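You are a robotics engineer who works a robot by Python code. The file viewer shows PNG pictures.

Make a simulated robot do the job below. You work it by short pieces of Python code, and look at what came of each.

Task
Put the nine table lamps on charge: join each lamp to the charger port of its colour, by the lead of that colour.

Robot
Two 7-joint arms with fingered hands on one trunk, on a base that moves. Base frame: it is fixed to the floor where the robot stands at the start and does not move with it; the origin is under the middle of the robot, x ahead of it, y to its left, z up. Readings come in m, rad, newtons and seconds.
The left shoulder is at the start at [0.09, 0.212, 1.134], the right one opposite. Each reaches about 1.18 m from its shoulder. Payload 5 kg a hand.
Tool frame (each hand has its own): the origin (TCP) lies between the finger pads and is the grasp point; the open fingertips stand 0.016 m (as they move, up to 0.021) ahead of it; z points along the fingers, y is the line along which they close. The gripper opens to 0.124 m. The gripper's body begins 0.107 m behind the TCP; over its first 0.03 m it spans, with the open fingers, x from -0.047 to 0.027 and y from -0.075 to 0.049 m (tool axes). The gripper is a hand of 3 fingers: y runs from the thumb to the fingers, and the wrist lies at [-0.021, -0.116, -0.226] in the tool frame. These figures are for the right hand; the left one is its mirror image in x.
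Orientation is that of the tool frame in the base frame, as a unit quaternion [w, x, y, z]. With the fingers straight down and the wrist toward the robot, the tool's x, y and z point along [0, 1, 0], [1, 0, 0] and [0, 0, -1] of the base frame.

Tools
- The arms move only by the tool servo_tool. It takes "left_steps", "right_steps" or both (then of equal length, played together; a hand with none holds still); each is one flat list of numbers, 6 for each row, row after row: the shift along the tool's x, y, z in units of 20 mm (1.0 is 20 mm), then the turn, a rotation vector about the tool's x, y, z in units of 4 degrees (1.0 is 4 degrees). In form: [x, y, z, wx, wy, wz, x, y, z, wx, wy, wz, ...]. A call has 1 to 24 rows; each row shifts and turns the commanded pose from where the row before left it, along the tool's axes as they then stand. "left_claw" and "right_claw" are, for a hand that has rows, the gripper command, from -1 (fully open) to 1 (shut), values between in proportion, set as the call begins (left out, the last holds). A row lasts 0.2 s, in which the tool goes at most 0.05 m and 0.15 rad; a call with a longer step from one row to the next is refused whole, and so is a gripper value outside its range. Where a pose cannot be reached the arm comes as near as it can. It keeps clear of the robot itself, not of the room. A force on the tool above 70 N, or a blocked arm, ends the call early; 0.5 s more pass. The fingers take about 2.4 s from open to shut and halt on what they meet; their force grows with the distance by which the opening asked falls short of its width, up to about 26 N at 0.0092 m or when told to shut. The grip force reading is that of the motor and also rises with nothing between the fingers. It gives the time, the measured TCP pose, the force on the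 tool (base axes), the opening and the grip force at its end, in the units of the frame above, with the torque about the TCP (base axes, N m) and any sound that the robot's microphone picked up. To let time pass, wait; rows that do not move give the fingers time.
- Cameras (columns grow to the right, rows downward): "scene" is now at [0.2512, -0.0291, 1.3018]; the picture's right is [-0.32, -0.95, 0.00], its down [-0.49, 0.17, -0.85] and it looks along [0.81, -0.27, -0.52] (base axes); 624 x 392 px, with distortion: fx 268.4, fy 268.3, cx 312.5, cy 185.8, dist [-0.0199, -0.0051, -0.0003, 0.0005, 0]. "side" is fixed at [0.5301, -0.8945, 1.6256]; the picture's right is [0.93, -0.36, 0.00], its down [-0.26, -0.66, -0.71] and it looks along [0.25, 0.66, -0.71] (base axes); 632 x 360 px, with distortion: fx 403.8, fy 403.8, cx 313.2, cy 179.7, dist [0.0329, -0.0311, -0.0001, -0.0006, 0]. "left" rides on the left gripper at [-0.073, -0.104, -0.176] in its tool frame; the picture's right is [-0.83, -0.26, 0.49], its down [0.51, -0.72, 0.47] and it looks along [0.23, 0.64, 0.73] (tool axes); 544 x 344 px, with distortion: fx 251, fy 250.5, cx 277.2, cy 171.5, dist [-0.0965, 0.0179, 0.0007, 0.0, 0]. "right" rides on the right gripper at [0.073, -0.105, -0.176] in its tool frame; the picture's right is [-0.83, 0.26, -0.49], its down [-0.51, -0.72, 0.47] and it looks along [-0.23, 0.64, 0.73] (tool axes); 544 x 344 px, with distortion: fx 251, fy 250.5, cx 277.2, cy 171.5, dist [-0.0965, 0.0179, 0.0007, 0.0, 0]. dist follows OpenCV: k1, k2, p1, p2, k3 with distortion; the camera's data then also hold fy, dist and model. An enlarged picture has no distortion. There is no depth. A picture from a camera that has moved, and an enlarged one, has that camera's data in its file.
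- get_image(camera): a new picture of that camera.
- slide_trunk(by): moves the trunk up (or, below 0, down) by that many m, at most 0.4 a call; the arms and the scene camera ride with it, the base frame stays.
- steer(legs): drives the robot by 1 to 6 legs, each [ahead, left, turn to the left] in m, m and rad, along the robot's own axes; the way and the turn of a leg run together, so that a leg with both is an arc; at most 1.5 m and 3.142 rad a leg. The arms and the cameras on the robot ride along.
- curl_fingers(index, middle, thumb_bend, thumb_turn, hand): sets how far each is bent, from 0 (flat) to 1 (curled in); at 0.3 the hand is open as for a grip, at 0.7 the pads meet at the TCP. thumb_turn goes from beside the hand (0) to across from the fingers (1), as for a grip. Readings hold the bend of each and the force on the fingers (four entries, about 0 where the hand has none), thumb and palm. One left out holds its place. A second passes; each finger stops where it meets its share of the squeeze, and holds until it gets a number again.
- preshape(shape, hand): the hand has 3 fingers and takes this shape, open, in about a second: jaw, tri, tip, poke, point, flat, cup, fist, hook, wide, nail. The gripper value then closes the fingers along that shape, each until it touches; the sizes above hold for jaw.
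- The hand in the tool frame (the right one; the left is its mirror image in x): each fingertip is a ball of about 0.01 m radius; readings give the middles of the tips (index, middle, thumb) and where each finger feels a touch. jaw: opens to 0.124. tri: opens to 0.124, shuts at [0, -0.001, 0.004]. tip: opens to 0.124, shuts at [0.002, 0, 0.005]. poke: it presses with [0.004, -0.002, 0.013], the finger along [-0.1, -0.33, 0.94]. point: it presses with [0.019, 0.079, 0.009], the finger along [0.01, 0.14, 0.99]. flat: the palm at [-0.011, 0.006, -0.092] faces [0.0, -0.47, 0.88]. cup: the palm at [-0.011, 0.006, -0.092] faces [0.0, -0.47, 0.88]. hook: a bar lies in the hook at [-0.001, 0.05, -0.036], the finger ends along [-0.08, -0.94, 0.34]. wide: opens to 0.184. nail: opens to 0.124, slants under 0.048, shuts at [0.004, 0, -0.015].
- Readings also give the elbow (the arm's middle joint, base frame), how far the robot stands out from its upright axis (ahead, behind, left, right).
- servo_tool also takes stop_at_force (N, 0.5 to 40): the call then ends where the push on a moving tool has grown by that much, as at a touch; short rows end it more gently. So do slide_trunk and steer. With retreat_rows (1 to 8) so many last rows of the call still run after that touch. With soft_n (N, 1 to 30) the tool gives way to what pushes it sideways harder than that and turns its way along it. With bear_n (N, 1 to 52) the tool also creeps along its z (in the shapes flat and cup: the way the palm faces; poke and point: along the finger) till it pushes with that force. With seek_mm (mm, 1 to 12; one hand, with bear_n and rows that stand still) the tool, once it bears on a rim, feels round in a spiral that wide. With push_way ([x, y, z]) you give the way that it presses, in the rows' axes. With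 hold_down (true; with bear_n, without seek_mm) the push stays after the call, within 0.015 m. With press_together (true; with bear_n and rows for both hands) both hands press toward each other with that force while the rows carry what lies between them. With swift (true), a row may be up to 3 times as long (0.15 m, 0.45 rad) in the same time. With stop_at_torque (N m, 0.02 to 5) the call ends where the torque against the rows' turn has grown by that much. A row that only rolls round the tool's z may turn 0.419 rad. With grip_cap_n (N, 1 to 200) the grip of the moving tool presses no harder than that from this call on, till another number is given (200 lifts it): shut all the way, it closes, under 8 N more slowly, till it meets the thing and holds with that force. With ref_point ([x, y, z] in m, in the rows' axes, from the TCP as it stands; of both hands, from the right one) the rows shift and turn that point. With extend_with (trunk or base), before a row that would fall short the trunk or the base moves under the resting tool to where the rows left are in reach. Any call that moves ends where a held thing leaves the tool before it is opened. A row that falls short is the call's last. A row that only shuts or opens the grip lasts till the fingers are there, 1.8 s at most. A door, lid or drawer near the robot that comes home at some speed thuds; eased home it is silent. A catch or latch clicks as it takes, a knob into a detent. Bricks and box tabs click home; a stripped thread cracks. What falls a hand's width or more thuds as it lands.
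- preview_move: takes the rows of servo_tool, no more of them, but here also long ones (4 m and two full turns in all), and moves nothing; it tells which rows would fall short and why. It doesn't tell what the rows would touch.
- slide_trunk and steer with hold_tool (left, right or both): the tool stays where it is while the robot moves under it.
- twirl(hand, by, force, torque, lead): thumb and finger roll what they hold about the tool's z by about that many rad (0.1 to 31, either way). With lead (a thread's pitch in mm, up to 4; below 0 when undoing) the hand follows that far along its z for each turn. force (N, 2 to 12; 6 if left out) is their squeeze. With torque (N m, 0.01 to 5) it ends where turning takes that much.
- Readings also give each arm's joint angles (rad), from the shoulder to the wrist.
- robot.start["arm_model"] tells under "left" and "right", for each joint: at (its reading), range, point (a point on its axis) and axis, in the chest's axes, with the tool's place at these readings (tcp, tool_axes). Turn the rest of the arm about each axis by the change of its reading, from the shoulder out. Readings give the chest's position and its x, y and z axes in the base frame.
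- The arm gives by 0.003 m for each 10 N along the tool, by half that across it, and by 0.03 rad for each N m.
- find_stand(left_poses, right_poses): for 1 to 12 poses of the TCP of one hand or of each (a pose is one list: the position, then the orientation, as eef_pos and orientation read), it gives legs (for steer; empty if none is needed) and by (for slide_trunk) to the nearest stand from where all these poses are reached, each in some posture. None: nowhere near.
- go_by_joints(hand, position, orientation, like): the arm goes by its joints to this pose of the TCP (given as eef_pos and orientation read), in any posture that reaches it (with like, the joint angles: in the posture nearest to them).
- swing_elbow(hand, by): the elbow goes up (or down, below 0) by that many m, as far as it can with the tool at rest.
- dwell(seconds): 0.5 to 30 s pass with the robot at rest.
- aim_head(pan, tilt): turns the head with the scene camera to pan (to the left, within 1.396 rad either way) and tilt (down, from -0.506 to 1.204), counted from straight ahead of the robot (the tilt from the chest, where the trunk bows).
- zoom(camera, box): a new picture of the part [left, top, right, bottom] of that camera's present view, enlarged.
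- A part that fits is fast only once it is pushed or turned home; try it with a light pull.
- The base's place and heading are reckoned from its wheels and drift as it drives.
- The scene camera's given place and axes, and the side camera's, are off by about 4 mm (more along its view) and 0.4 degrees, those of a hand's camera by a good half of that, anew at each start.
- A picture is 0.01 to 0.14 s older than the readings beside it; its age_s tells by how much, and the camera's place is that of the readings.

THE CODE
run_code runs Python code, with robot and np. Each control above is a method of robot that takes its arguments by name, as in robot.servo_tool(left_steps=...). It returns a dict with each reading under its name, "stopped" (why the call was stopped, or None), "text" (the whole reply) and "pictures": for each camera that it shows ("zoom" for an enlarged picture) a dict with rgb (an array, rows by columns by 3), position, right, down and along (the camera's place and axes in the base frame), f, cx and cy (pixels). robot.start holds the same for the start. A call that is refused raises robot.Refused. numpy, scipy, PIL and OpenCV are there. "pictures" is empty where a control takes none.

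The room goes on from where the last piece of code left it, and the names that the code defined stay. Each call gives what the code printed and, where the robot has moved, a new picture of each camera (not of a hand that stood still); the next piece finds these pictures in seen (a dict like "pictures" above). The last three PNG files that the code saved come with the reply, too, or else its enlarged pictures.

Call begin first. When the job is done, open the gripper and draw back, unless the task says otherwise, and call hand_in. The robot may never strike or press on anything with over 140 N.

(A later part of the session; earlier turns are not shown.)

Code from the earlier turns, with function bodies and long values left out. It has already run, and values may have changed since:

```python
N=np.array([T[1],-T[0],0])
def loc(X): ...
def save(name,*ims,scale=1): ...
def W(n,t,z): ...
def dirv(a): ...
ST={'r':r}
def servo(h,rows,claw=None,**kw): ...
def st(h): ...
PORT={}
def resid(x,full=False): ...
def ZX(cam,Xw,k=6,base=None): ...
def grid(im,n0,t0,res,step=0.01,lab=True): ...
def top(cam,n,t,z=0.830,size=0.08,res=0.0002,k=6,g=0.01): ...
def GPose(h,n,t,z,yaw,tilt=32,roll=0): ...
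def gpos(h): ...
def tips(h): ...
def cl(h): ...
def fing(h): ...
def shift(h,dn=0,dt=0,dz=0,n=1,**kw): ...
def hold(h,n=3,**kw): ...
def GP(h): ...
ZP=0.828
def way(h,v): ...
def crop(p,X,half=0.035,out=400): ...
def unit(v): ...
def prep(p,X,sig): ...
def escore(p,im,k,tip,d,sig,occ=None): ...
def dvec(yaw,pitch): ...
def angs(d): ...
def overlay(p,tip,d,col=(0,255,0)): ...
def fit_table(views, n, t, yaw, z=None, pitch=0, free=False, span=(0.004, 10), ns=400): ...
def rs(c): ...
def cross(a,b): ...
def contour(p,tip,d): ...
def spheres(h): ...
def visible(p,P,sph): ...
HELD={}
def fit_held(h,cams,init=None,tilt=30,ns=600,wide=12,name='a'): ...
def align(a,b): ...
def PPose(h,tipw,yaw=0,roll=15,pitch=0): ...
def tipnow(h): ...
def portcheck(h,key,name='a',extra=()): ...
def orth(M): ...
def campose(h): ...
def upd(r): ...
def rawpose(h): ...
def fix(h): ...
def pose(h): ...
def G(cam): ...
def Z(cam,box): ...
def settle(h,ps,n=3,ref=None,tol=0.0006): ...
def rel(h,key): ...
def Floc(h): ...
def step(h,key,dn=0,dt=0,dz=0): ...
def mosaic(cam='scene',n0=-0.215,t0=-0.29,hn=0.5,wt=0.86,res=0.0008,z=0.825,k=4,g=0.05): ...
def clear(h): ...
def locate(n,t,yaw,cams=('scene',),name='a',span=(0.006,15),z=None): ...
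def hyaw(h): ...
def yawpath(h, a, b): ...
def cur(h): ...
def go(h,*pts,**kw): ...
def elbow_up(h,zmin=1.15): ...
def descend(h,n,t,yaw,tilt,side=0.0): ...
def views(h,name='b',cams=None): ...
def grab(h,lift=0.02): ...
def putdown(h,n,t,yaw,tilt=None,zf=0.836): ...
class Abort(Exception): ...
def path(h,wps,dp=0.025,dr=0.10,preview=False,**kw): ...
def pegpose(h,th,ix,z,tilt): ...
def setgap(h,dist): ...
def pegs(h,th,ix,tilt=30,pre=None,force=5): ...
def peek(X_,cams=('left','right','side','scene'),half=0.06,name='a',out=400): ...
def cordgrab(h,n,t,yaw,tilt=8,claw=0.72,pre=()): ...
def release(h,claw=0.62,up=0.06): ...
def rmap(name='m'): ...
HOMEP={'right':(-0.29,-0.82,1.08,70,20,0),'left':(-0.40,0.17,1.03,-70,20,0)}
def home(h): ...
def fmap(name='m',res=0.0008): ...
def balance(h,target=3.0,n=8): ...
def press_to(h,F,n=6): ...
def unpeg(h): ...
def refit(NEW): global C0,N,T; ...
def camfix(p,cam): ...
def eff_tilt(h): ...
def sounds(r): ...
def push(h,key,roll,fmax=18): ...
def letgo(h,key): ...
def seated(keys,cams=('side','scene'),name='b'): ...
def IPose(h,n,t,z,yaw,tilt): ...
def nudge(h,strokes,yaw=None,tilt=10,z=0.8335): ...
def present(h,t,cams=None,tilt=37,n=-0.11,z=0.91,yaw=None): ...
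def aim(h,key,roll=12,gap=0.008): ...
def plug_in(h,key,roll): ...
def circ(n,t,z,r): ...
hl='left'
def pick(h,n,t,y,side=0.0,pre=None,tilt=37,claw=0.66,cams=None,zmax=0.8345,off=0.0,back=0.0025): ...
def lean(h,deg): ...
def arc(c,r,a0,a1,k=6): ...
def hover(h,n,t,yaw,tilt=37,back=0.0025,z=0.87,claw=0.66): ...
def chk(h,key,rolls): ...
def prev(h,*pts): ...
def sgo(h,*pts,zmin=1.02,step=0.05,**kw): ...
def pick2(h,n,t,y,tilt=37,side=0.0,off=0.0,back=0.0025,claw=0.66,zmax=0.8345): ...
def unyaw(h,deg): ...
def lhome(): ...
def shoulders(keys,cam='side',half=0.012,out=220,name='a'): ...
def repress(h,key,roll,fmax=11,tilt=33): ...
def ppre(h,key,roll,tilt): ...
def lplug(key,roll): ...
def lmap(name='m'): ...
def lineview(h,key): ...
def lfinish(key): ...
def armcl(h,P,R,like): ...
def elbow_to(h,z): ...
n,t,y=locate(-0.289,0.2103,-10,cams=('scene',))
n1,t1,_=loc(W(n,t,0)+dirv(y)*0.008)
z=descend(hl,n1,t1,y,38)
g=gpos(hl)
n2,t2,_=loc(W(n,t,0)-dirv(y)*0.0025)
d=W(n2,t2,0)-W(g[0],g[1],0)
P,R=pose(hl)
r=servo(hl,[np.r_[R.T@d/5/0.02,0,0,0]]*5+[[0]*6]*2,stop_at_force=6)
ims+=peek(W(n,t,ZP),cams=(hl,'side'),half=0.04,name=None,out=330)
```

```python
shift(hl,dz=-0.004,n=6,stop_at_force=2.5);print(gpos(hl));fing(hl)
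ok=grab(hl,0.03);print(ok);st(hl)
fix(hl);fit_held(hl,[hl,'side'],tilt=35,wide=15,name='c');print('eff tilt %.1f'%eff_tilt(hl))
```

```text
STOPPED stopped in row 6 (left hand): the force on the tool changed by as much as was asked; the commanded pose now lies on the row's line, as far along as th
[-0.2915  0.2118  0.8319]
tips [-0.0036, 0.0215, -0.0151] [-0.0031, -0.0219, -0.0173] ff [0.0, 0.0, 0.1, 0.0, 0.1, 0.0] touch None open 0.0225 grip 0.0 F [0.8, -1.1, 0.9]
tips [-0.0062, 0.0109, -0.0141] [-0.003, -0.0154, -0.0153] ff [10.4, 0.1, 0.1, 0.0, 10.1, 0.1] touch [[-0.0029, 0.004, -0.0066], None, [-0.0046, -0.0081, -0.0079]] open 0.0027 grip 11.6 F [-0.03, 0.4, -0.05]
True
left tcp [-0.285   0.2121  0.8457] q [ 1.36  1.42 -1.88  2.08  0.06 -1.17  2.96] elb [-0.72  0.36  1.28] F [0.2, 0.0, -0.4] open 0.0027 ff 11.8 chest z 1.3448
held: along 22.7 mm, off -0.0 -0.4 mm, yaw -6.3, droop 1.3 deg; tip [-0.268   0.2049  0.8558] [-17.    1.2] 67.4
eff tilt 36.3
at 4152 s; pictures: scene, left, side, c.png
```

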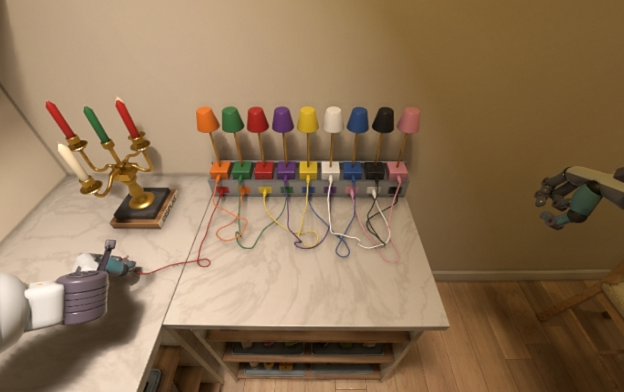

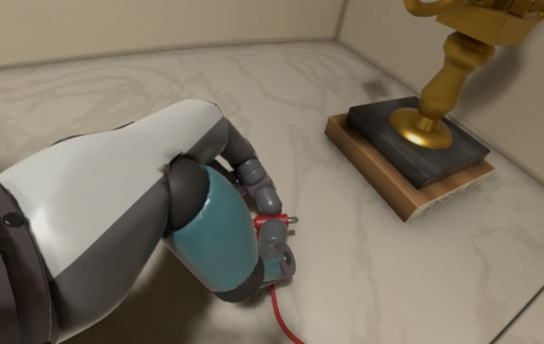

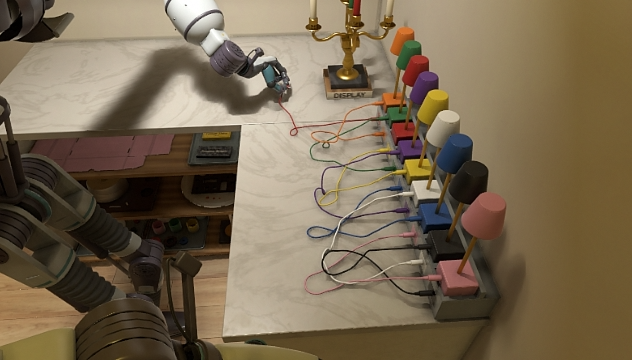

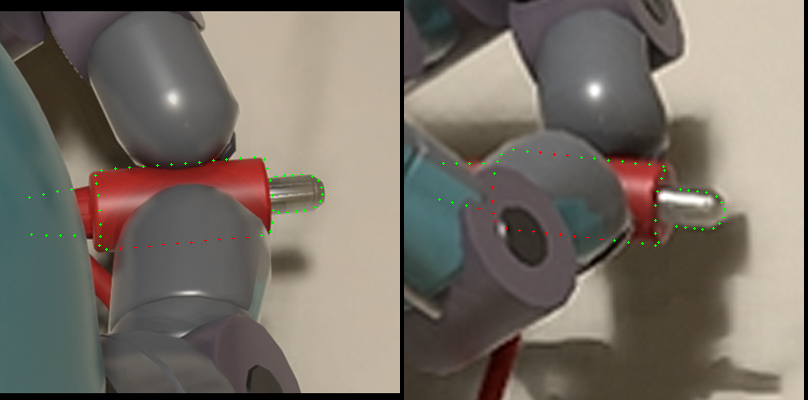

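```python
sgo(hl,(-0.29,0.18,0.92,-25,30,0),step=0.05);elbow_to(hl,1.22)
sgo(hl,(-0.28,0.05,0.98,-45,25,0),step=0.05);elbow_to(hl,1.2)
sgo(hl,(-0.31,-0.08,0.97,-55,25,0),step=0.05)
print(ST['r']['left_finger forces'])
peek(W(-0.3,-0.02,0.87),cams=('side',),half=0.2,name='b',out=600);
```

```text
left tcp [-0.2836  0.1795  0.9057] q [ 1.45  1.52 -1.8   2.18  0.24 -1.07  2.55] elb [-0.75  0.37  1.31] F [-0.2, 0.0, -0.8] open 0.0025 ff 11.7 chest z 1.3448
{'table': 0.18, 'lamps': 0.333, 'candles': 0.176, 'shelf': 0.115}
left tcp [-0.2754  0.0463  0.9643] q [ 0.29  1.24 -0.34  2.33  0.42 -1.25  1.86] elb [-0.77  0.34  1.17] F [0.9, -0.8, 0.7] open 0.0025 ff 11.3 chest z 1.3455
{'table': 0.249, 'lamps': 0.336, 'candles': 0.209, 'shelf': 0.25}
left tcp [-0.31   -0.081   0.9536] q [ 0.41  1.02 -0.52  2.44  0.29 -1.4   1.73] elb [-0.74  0.29  1.08] F [0.5, -0.4, -0.7] open 0.002 ff 12.0 chest z 1.345
{'table': 0.189, 'lamps': 0.379, 'candles': 0.293, 'shelf': 0.307}
[10.8, 0.0, 0.0, 0.0, 10.3, 0.1]
at 4163 s; pictures: scene, left, side, b.png
```

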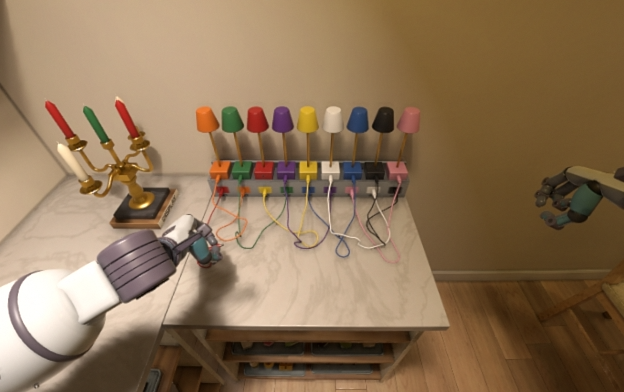

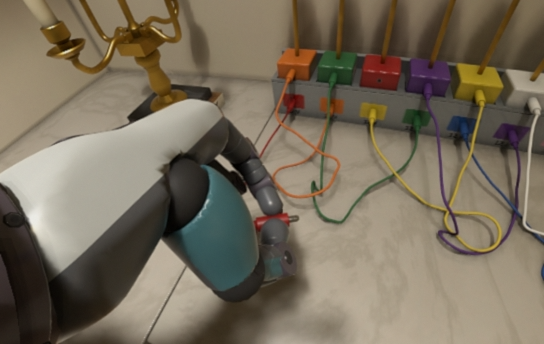

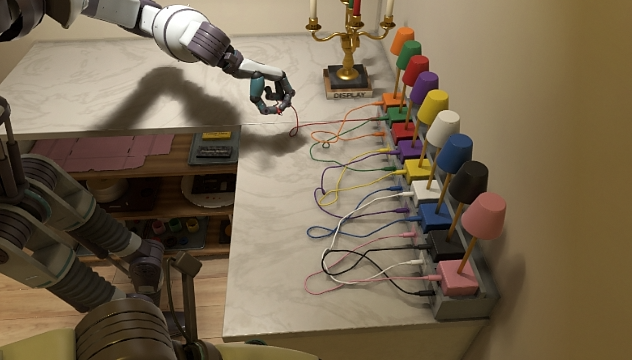

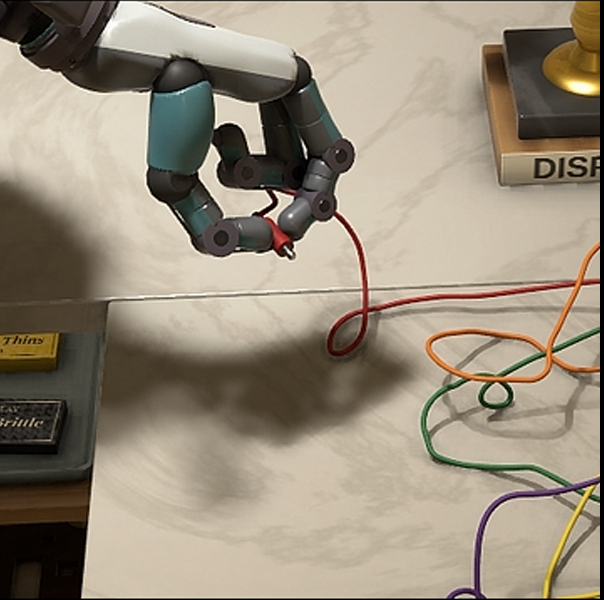

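```python
elbow_up(hl,1.17)
sgo(hl,(-0.33,-0.19,0.94,-65,25,0),(-0.33,-0.27,0.885,-65,30,0),step=0.05)
print(ST['r']['left_finger forces'])
peek(W(-0.31,-0.14,0.85),cams=('side',),half=0.2,name='b',out=600);
fix(hl);fit_held(hl,[hl,'side'],tilt=28,wide=15,name='c');print('eff tilt %.1f'%eff_tilt(hl))
```

```text
left tcp [-0.3291 -0.2739  0.8692] q [ 1.12  0.85 -1.59  2.32  0.03 -1.35  2.24] elb [-0.55  0.23  1.11] F [-0.2, -0.1, -0.5] open 0.0024 ff 11.5 chest z 1.3462
{'table': 0.145, 'lamps': 0.401, 'candles': 0.273, 'shelf': 0.352}
[10.7, 0.0, 0.0, 0.0, 10.5, 0.0]
held: along 21.2 mm, off -0.2 -0.9 mm, yaw -1.3, droop 4.8 deg; tip [-0.323  -0.293   0.8792] [-66.7  -2.6] 63.4
eff tilt 32.8
at 4171 s; pictures: scene, left, side, b.png, c.png
```

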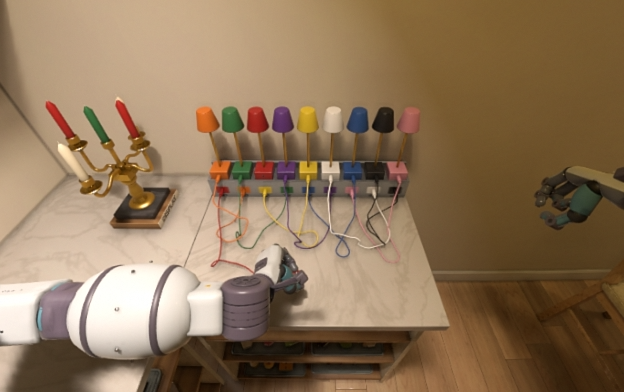

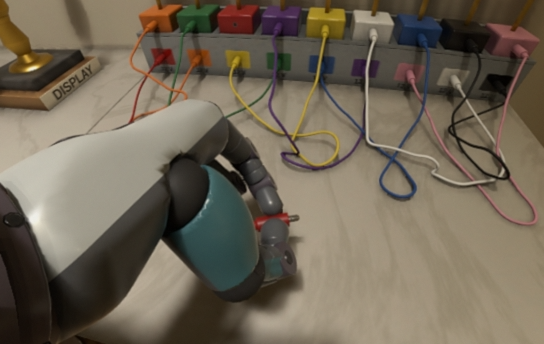

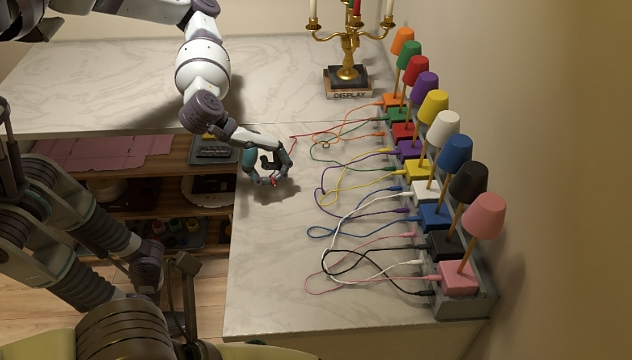

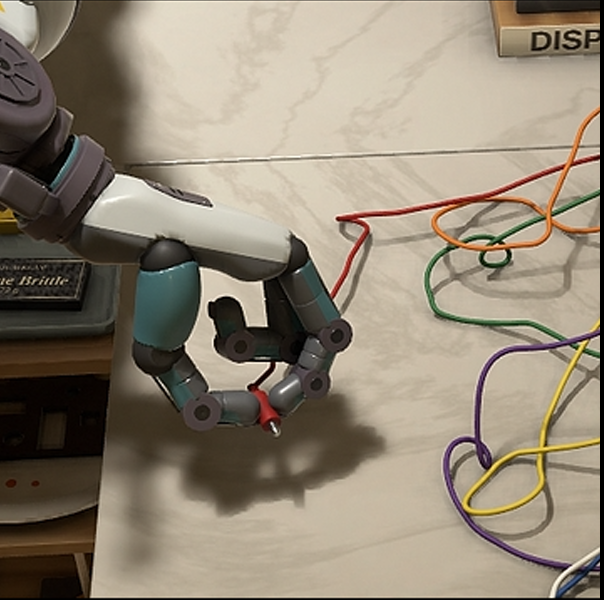

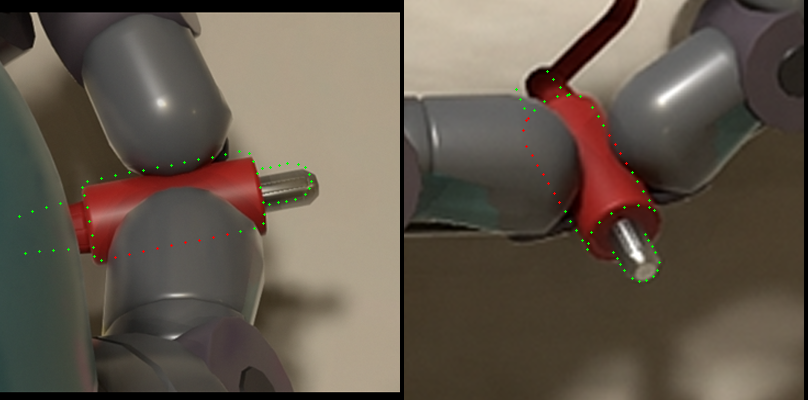

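```python
putdown(hl,-0.33,-0.255,-62,32,zf=0.8325)
st(hl)
sgo(hl,(-0.35,-0.2,0.94,-70,22,0),(-0.36,-0.02,0.97,-75,18,0),step=0.07)
n,t,y=locate(-0.33,-0.255,-65,span=(0.01,20))
save('m',mosaic(n0=-0.28,t0=-0.17,hn=0.3,wt=0.42,res=0.00045,k=3))
```

```text
put [-0.3298 -0.2548  0.8332] []
left tcp [-0.3265 -0.2585  0.8689] q [ 1.1   0.88 -1.59  2.33 -0.   -1.35  2.3 ] elb [-0.56  0.24  1.11] F [0.1, 1.3, 0.8] open 0.0212 ff 0.0 chest z 1.3445
left tcp [-0.3568 -0.0214  0.9545] q [ 1.3   1.5  -1.55  2.44  0.44 -0.9   1.7 ] elb [-0.75  0.37  1.3 ] F [-0.8, -0.1, 0.9] open 0.0212 ff 0.1 chest z 1.3451
{'table': 0.247, 'lamps': 0.407, 'candles': 0.269, 'shelf': 0.119}
plug middle [-0.3284 -0.256 ] yaw -68.0 score 50
at 4184 s; pictures: scene, left, side, a.png, m.png
```

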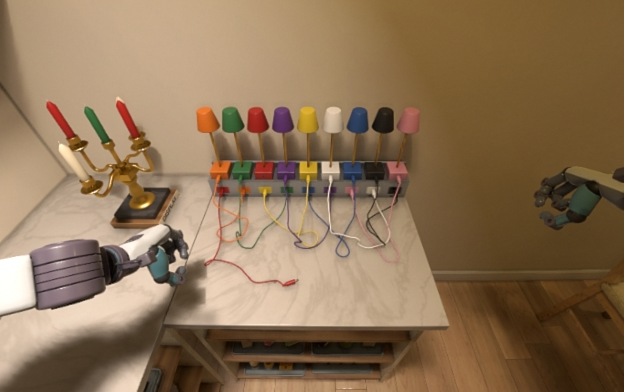

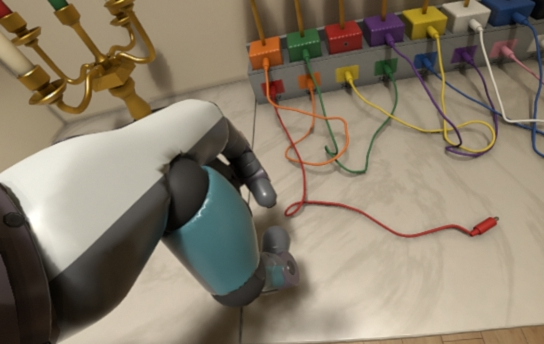

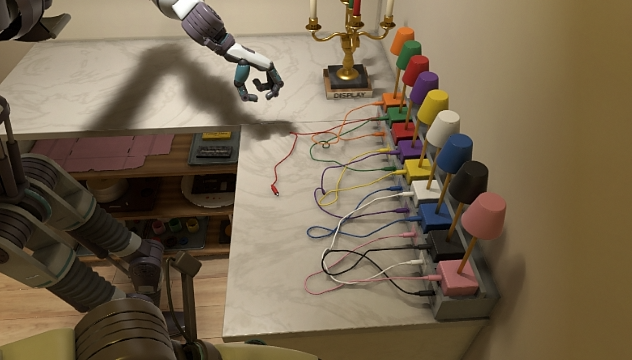

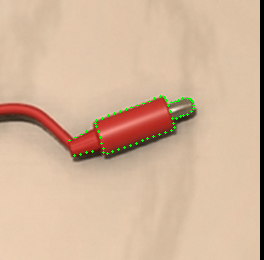

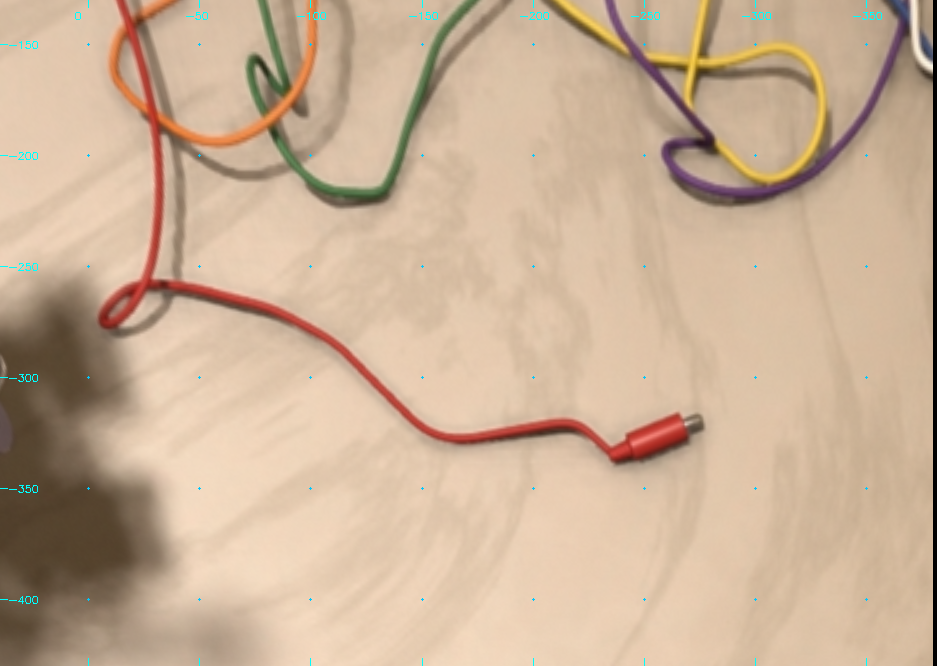

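```python
elbow_to(hl,1.2)
sgo(hl,(-0.335,-0.2,0.94,-68,28,0),(n,t,0.91,y,37,0),(n,t,0.875,y,39,0),step=0.07)
ok=pick2(hl,n,t,y,tilt=39,back=0.002);print(ok);print(cl(hl))
fix(hl);fit_held(hl,[hl,'scene'],tilt=37,wide=15,name='c');print('eff tilt %.1f'%eff_tilt(hl))
```

```text
left tcp [-0.3257 -0.2611  0.8605] q [ 1.13  0.94 -1.67  2.29 -0.11 -1.1   2.39] elb [-0.57  0.26  1.14] F [0.0, -0.6, -0.2] open 0.0212 ff 0.0 chest z 1.3458
{'table': 0.116, 'lamps': 0.4, 'candles': 0.279, 'shelf': 0.318}
STOPPED stopped in row 16 (left hand): the force on the tool changed by as much as was asked; the commanded pose now lies on the row's line, as far along as t
down at [-0.3311 -0.2554  0.8323]
tips [-0.0057, 0.0195, -0.0156] [-0.0026, -0.0216, -0.0164] ff [0.1, 0.0, 0.1, 0.1, 1.7, 0.0] touch [None, None, [0.0027, -0.0236, -0.007]] open 0.0213 grip 0.1 F [0.67, -0.14, 1.16]
tips [-0.0058, 0.0108, -0.0143] [-0.0032, -0.0146, -0.0158] ff [10.7, 0.0, 0.0, 0.0, 10.7, 0.0] touch [[-0.0031, 0.0048, -0.0065], None, [-0.0023, -0.0072, -0.0097]] open 0.0028 grip 11.6 F [-0.29, 0.05, -0.34]
left tcp [-0.3261 -0.2608  0.8459] q [ 1.1   0.94 -1.65  2.26 -0.15 -1.08  2.39] elb [-0.58  0.26  1.13] F [0.5, 0.0, 0.0] open 0.0028 ff 12.1 chest z 1.3448
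True
{'table': 0.101, 'lamps': 0.403, 'candles': 0.285, 'shelf': 0.327}
held: along 23.2 mm, off 0.7 -0.5 mm, yaw -5.7, droop -1.1 deg; tip [-0.3229 -0.2781  0.8568] [-73.9   3.3] 72.3
eff tilt 35.9
at 4211 s; pictures: scene, left, side, b.png, c.png
```

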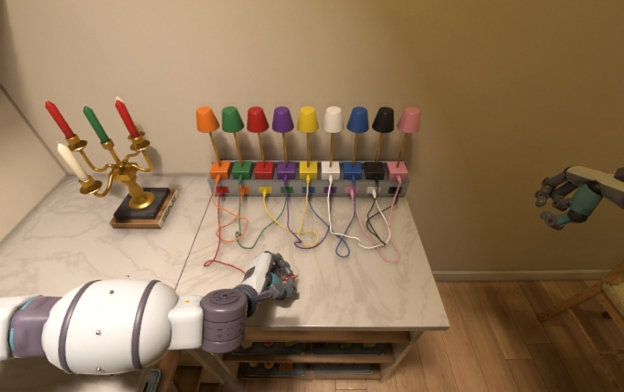

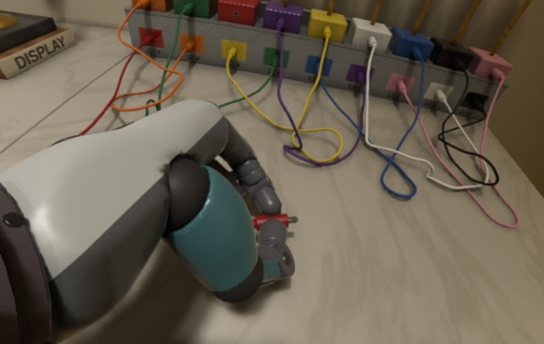

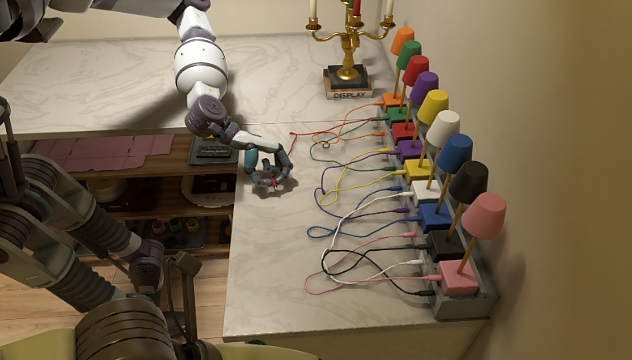

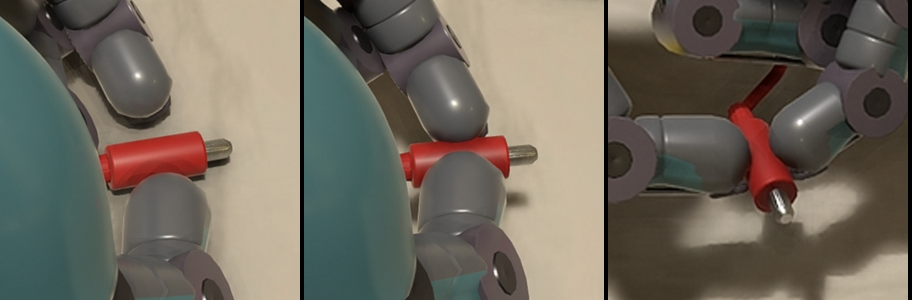

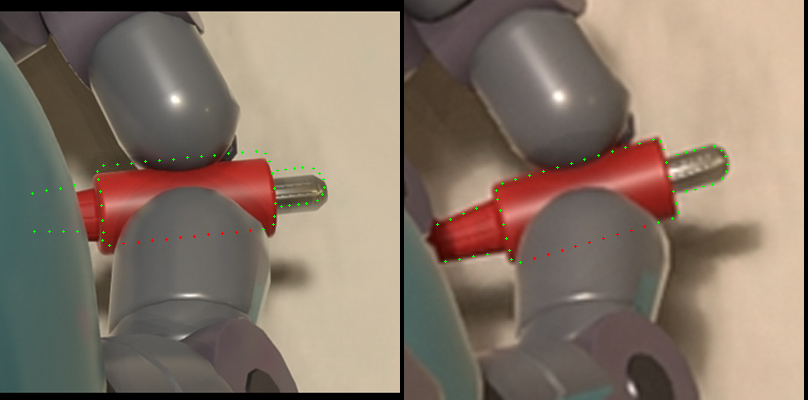

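```python
g=gpos(hl)
shift(hl,dz=0.8325-g[2],n=8,stop_at_force=3);r=hold(hl,6,claw=0.66);print(gpos(hl),sounds(r))
g=gpos(hl)
shift(hl,dz=0.04,n=5)
ok=pick2(hl,g[0],g[1],y,tilt=39,back=0.0013);print(ok)
fix(hl);fit_held(hl,[hl],tilt=36,wide=10,name='c');print('eff tilt %.1f'%eff_tilt(hl))
```

```text
[-0.3301 -0.2545  0.8319] []
STOPPED stopped in row 15 (left hand): the force on the tool changed by as much as was asked; the commanded pose now lies on the row's line, as far along as t
down at [-0.3306 -0.2528  0.8314]
tips [-0.0048, 0.0214, -0.0132] [-0.003, -0.0207, -0.0153] ff [0.0, 0.0, 0.0, 0.0, 1.7, 0.0] touch [None, None, [0.0029, -0.024, -0.0064]] open 0.0209 grip 0.1 F [0.04, 0.51, 0.82]
tips [-0.0072, 0.0109, -0.0148] [-0.0025, -0.0147, -0.0158] ff [10.1, 0.1, 0.1, 0.0, 10.0, 0.0] touch [[-0.0035, 0.005, -0.0066], None, [-0.0044, -0.0068, -0.007]] open 0.0026 grip 11.3 F [0.0, -0.02, -0.29]
left tcp [-0.3255 -0.2586  0.846 ] q [ 1.1   0.95 -1.66  2.27 -0.15 -1.09  2.39] elb [-0.58  0.26  1.13] F [-0.1, -0.5, -1.4] open 0.0026 ff 11.8 chest z 1.3439
True
held: along 24.7 mm, off -0.4 -0.0 mm, yaw -8.8, droop -3.0 deg; tip [-0.3241 -0.2782  0.858 ] [-76.5   6.1] 41.2
eff tilt 33.0
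at 4232 s; pictures: scene, side, b.png, c.png
```

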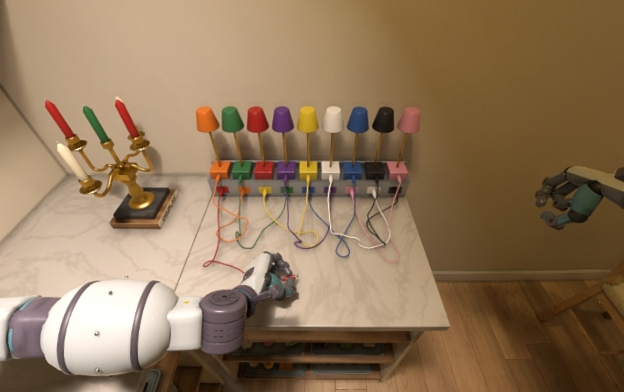

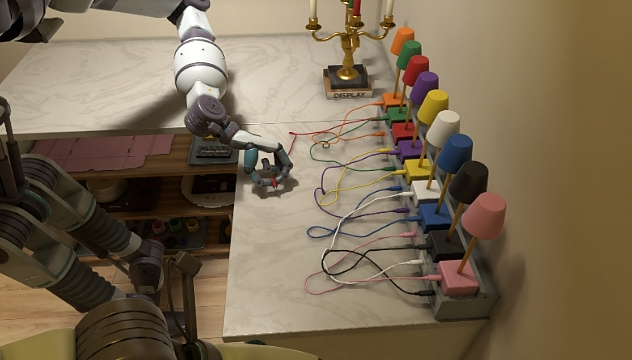

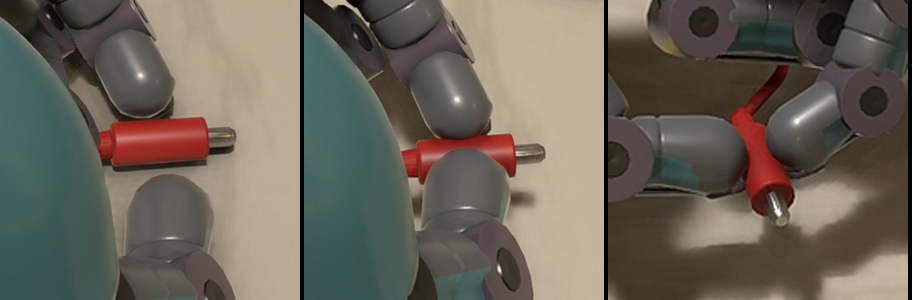

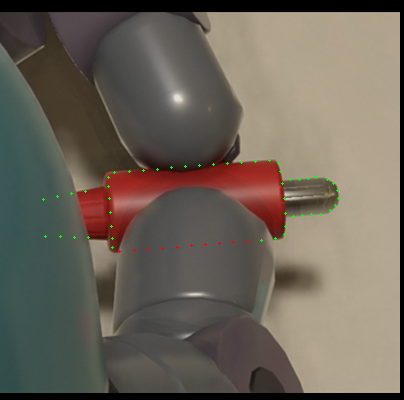

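```python
sgo(hl,(-0.32,-0.24,0.92,-62,36,0),(-0.24,-0.19,0.96,-38,35,0),(-0.15,-0.15,0.965,-16,38,4),step=0.06)
present(hl,-0.148,tilt=39,n=-0.10,z=0.96,cams=[hl,'side'],yaw=-12);st(hl);print(cl(hl))
chk(hl,'L2',(16,19))
peek(W(-0.16,-0.1,0.88),cams=('side',),half=0.17,name='b',out=600);
```

```text
left tcp [-0.1442 -0.153   0.9511] q [ 1.24  0.76 -1.35  2.06  0.27 -1.76  2.69] elb [-0.49  0.2   1.13] F [-0.6, 0.2, -0.6] open 0.0021 ff 11.5 chest z 1.3437
{'table': 0.215, 'lamps': 0.198, 'candles': 0.195, 'shelf': 0.356}
held: along 23.5 mm, off -1.0 -0.9 mm, yaw -4.4, droop -2.7 deg; tip [-0.0768 -0.1568  0.9599] [-15.2   8.2] 78.6
eff tilt 31.3
left tcp [-0.0941 -0.1498  0.9459] q [ 1.24  0.71 -1.3   1.93  0.31 -1.7   2.72] elb [-0.48  0.18  1.13] F [-0.5, -0.4, -0.4] open 0.0021 ff 11.5 chest z 1.3434
{'table': 0.212, 'lamps': 0.144, 'candles': 0.177, 'shelf': 0.372}
16 cam [-0.02  -0.198  1.117] every row is in reach
19 cam [-0.02  -0.187  1.119] every row is in reach
at 4240 s; pictures: scene, left, side, c.png, b.png
```

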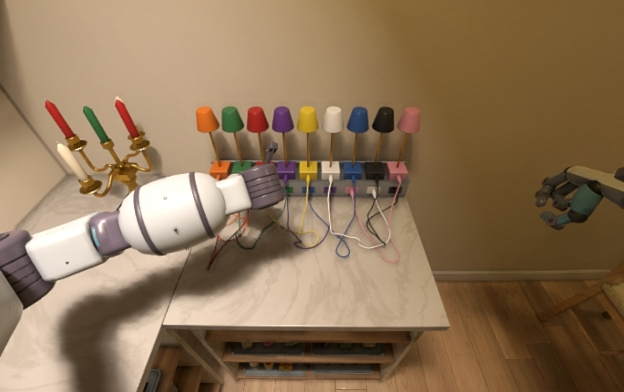

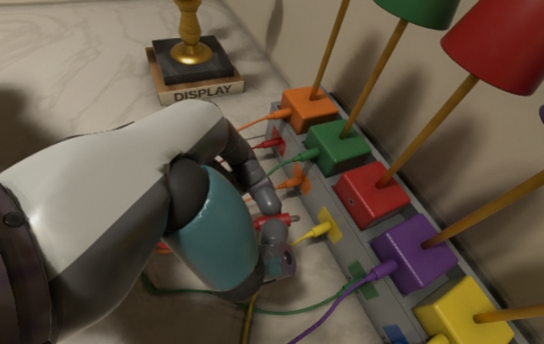

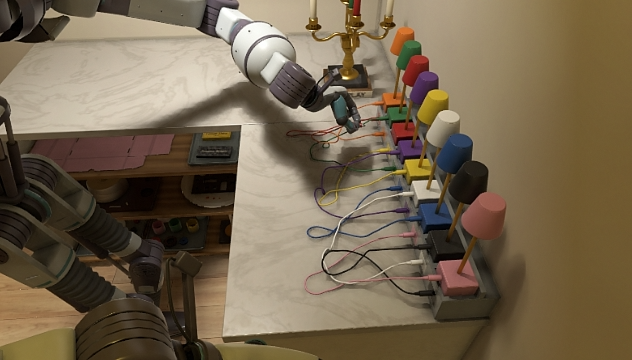

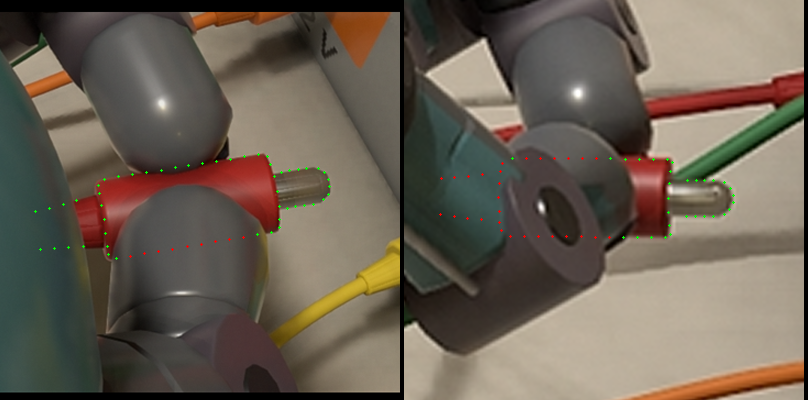

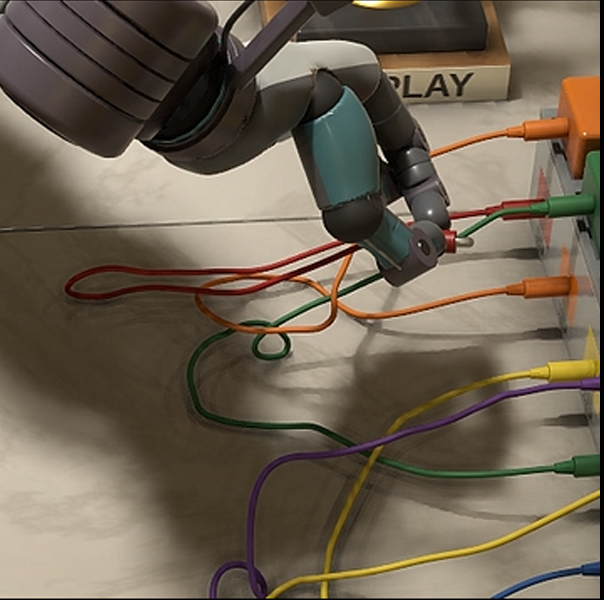

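```python
ok=aim(hl,'L2',18,gap=0.006);print(ok)
old=HELD[hl]
fit_held(hl,[hl,'side'],tilt=eff_tilt(hl)-1,wide=8,name='a');print(rel(hl,'L2'),eff_tilt(hl),(HELD[hl][0]-old[0])*1000)
lineview(hl,'L2')
peek(W(-0.12,-0.1,0.89),cams=('side',),half=0.17,name='c',out=600);
```

```text
held: along 24.5 mm, off -0.0 0.3 mm, yaw -5.1, droop -1.5 deg; tip [ 0.002  -0.1467  0.9172] [-0.2  1.6] 39.6
seen shift in hand (mm) [-0.  -0.1  0.1]
tilt 31.3 cam [-0.0392 -0.1913  1.119 ] rel [-5.6  0.8  0.6]
left tcp [-0.0187 -0.1466  0.9068] q [ 1.25  0.55 -1.18  1.57  0.51 -1.7   2.75] elb [-0.44  0.11  1.11] F [0.0, -0.1, -0.1] open 0.0021 ff 11.8 chest z 1.3443
{'table': 0.2, 'lamps': 0.018, 'candles': 0.147, 'shelf': 0.425}
True
held: along 24.3 mm, off 0.2 0.7 mm, yaw -3.9, droop 1.1 deg; tip [ 0.0018 -0.1463  0.916 ] [ 0.4 -0.3] 68.2
[-5.4  1.2 -1.7] 31.43075671559364 [0.8869 1.1914 1.7972]
at 4246 s; pictures: scene, left, side, a.png, b.png, c.png
```

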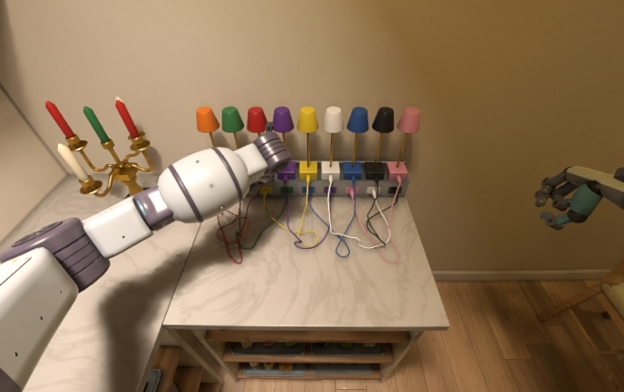

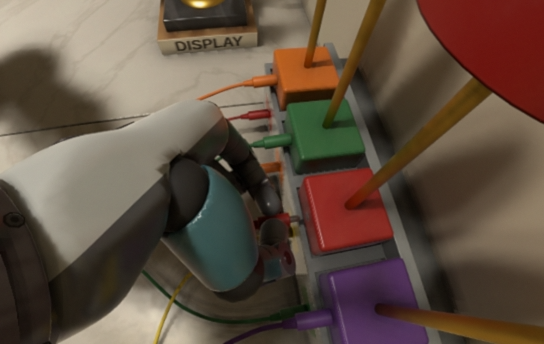

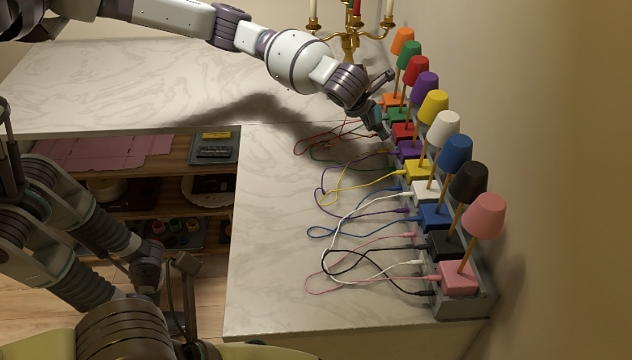

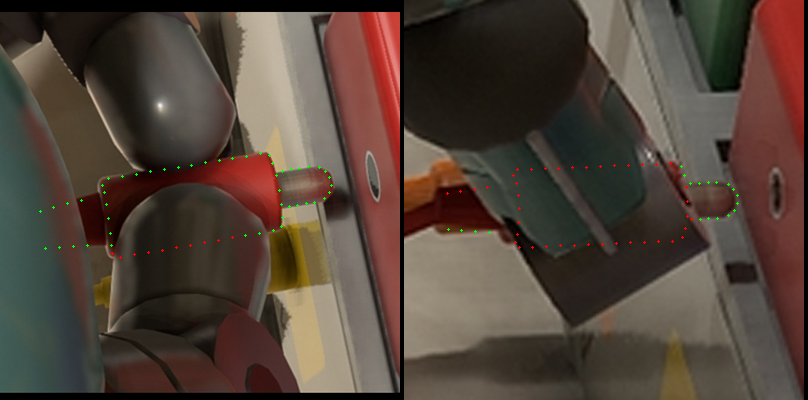

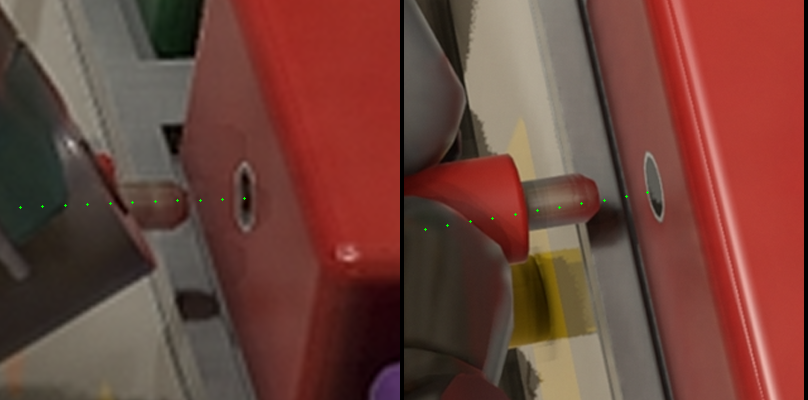

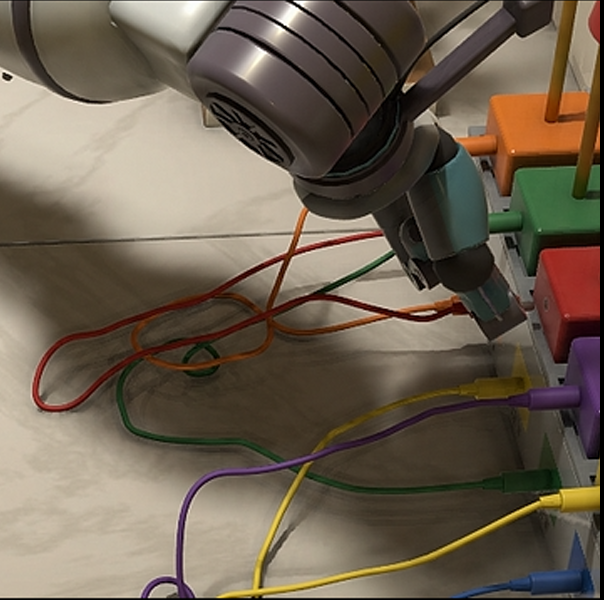

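```python
HELD[hl]=(0.4*old[0]+0.6*HELD[hl][0],old[1])
ok=push(hl,'L2',18);print(ok);st(hl);print(cl(hl))
ims=peek(PORT['L2']-0.012*N,cams=(hl,'side'),half=0.03,name=None,out=360);save('c',*ims)
```

```text
[-2.1  1.3 -0.5] F[ 0.  -0.  -0.3] 
[-0.6  1.3 -0.9] F[-0.1  0.5 -0.3] 
[ 0.3 -1.  -0.3] F[ 0.1  0.1 -0.5] 
[ 1.3 -0.4 -0.6] F[-0.9  0.2 -0.4] 
[ 3.4 -0.5 -0.5] F[-1.1  0.4 -0.7] 
[ 4.8 -0.7 -0.2] F[-1.7 -0.7 -1.1] 
[ 6.3 -0.5 -0.9] F[-1.7 -1.1 -0.9] 
[ 6.9 -1.4 -0.8] F[-4.1 -1.  -0.6] 
[ 7.3 -1.4 -0.9] F[-5.2 -0.8 -0.5] 
[ 7.3 -0.3 -0.6] F[-6.5 -1.7 -0.7] 
[ 7.8 -0.5 -0.7] F[-7.9 -0.6 -0.5] 
[ 8.8 -1.1 -0.9] F[-8.5 -0.7 -1. ] 
[12.2 -0.8 -1. ] F[-5.4 -1.2 -1.4] heard: snap
[12.2 -0.7 -1.1] F[-3.1 -2.2 -0.2] 
[12.1 -0.8 -1. ] F[-1.5 -0.8 -2. ] 
[11.8 -0.7 -1.7] F[ 0.7 -1.4 -1.1] 
[11.7 -0.7 -1.2] F[ 2.6 -0.9 -1.6] 
held a pull of 2.6 N
[11.9 -0.7 -0.2] F[-0.9 -0.1 -1.7] 
[12.2 -0.7 -0.4] F[-2.3 -0.1 -1.7] 
[12.2 -0.8 -0.3] F[-4.2 -0.1 -1.9] 
[12.3 -0.8 -0.4] F[-6.5  0.4 -2. ] 
[12.5 -0.7 -0.4] F[-8.7  0.2 -2.1] 
[13.1 -0.5 -1.2] F[-11.4   1.9  -2.1] 
at the stop with 11.4 N
[13.1 -0.5 -1.2] F[-11.5   2.1  -2. ] 
[13.1 -0.4 -1.2] F[-9.4  0.5 -1.7] 
[13.1 -0.3 -1.2] F[-7.1  0.2 -1.6] 
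[13.  -0.3 -1.2] F[-4.4  0.2 -1.7] 
[12.8 -0.3 -1.4] F[-4.2  0.3 -1.9] 
[13.8  1.1 -1.6] F[-1.1  0.5 -0.7] 
True
left tcp [ 0.0006 -0.1467  0.906 ] q [ 1.27  0.52 -1.18  1.52  0.52 -1.67  2.73] elb [-0.43  0.11  1.12] F [-0.3, 0.6, 0.0] open 0.0017 ff 11.8 chest z 1.3432
{'table': 0.199, 'lamps': 0.002, 'candles': 0.144, 'shelf': 0.43}
at 4284 s; pictures: scene, left, side, c.png
```

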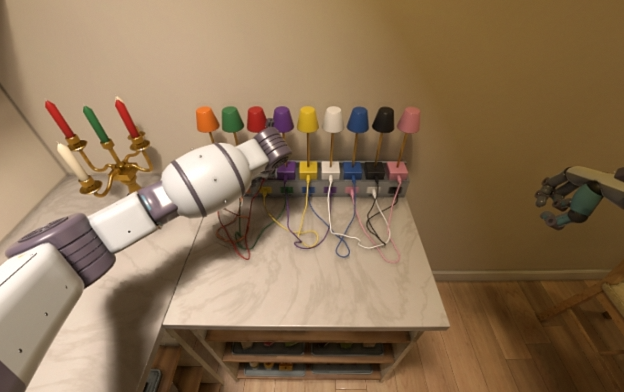

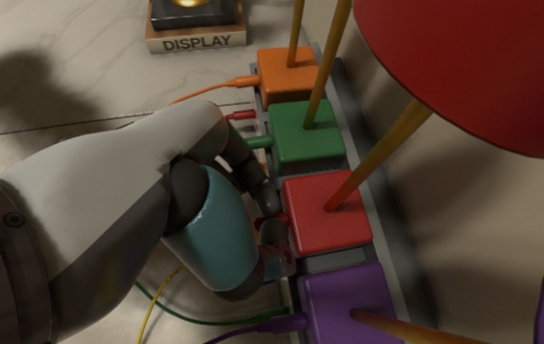

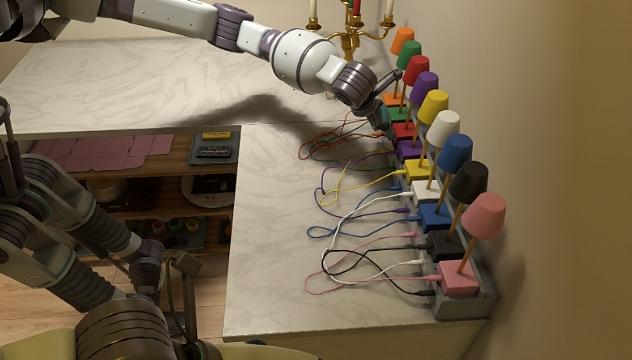

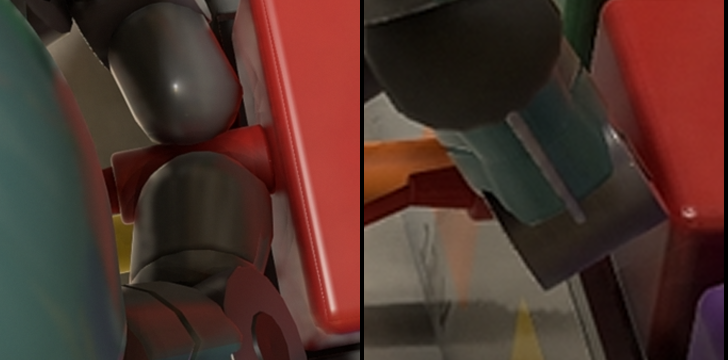

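```python
letgo(hl,'L2')
sgo(hl,(-0.16,-0.12,0.99,-25,30,0),(-0.28,0.03,1.0,-55,20,0),step=0.07)
elbow_to(hl,1.15)
sgo(hl,(-0.34,0.11,1.015,-62,20,0),step=0.07);elbow_to(hl,1.22)
sgo(hl,HOMEP['left'],step=0.07);elbow_to(hl,1.28)
fmap('m')
shoulders(['L%d'%i for i in range(9)],out=200,name='a')
shoulders(['C%d'%i for i in range(9)],out=200,name='b')
```

```text
let go []
left tcp [-0.2789  0.0292  0.9848] q [ 1.27  1.44 -1.37  2.34  0.53 -1.11  1.9 ] elb [-0.72  0.36  1.29] F [-0.6, 0.2, 0.1] open 0.0208 ff 0.0 chest z 1.345
{'table': 0.276, 'lamps': 0.342, 'candles': 0.206, 'shelf': 0.132}
left tcp [-0.3376  0.1087  0.9979] q [-0.41  1.21  0.49  2.35  0.75 -1.04  1.29] elb [-0.88  0.35  1.2 ] F [-0.3, 0.1, -0.4] open 0.0208 ff 0.0 chest z 1.3441
{'table': 0.29, 'lamps': 0.409, 'candles': 0.219, 'shelf': 0.223}
left tcp [-0.3986  0.1702  1.0148] q [-0.62  1.    0.83  2.32  1.06 -1.    0.78] elb [-0.97  0.31  1.17] F [-1.0, 0.6, 1.3] open 0.0208 ff 0.1 chest z 1.3446
{'table': 0.281, 'lamps': 0.482, 'candles': 0.26, 'shelf': 0.26}
at 4303 s; pictures: scene, left, side, m.png, a.png, b.png
```

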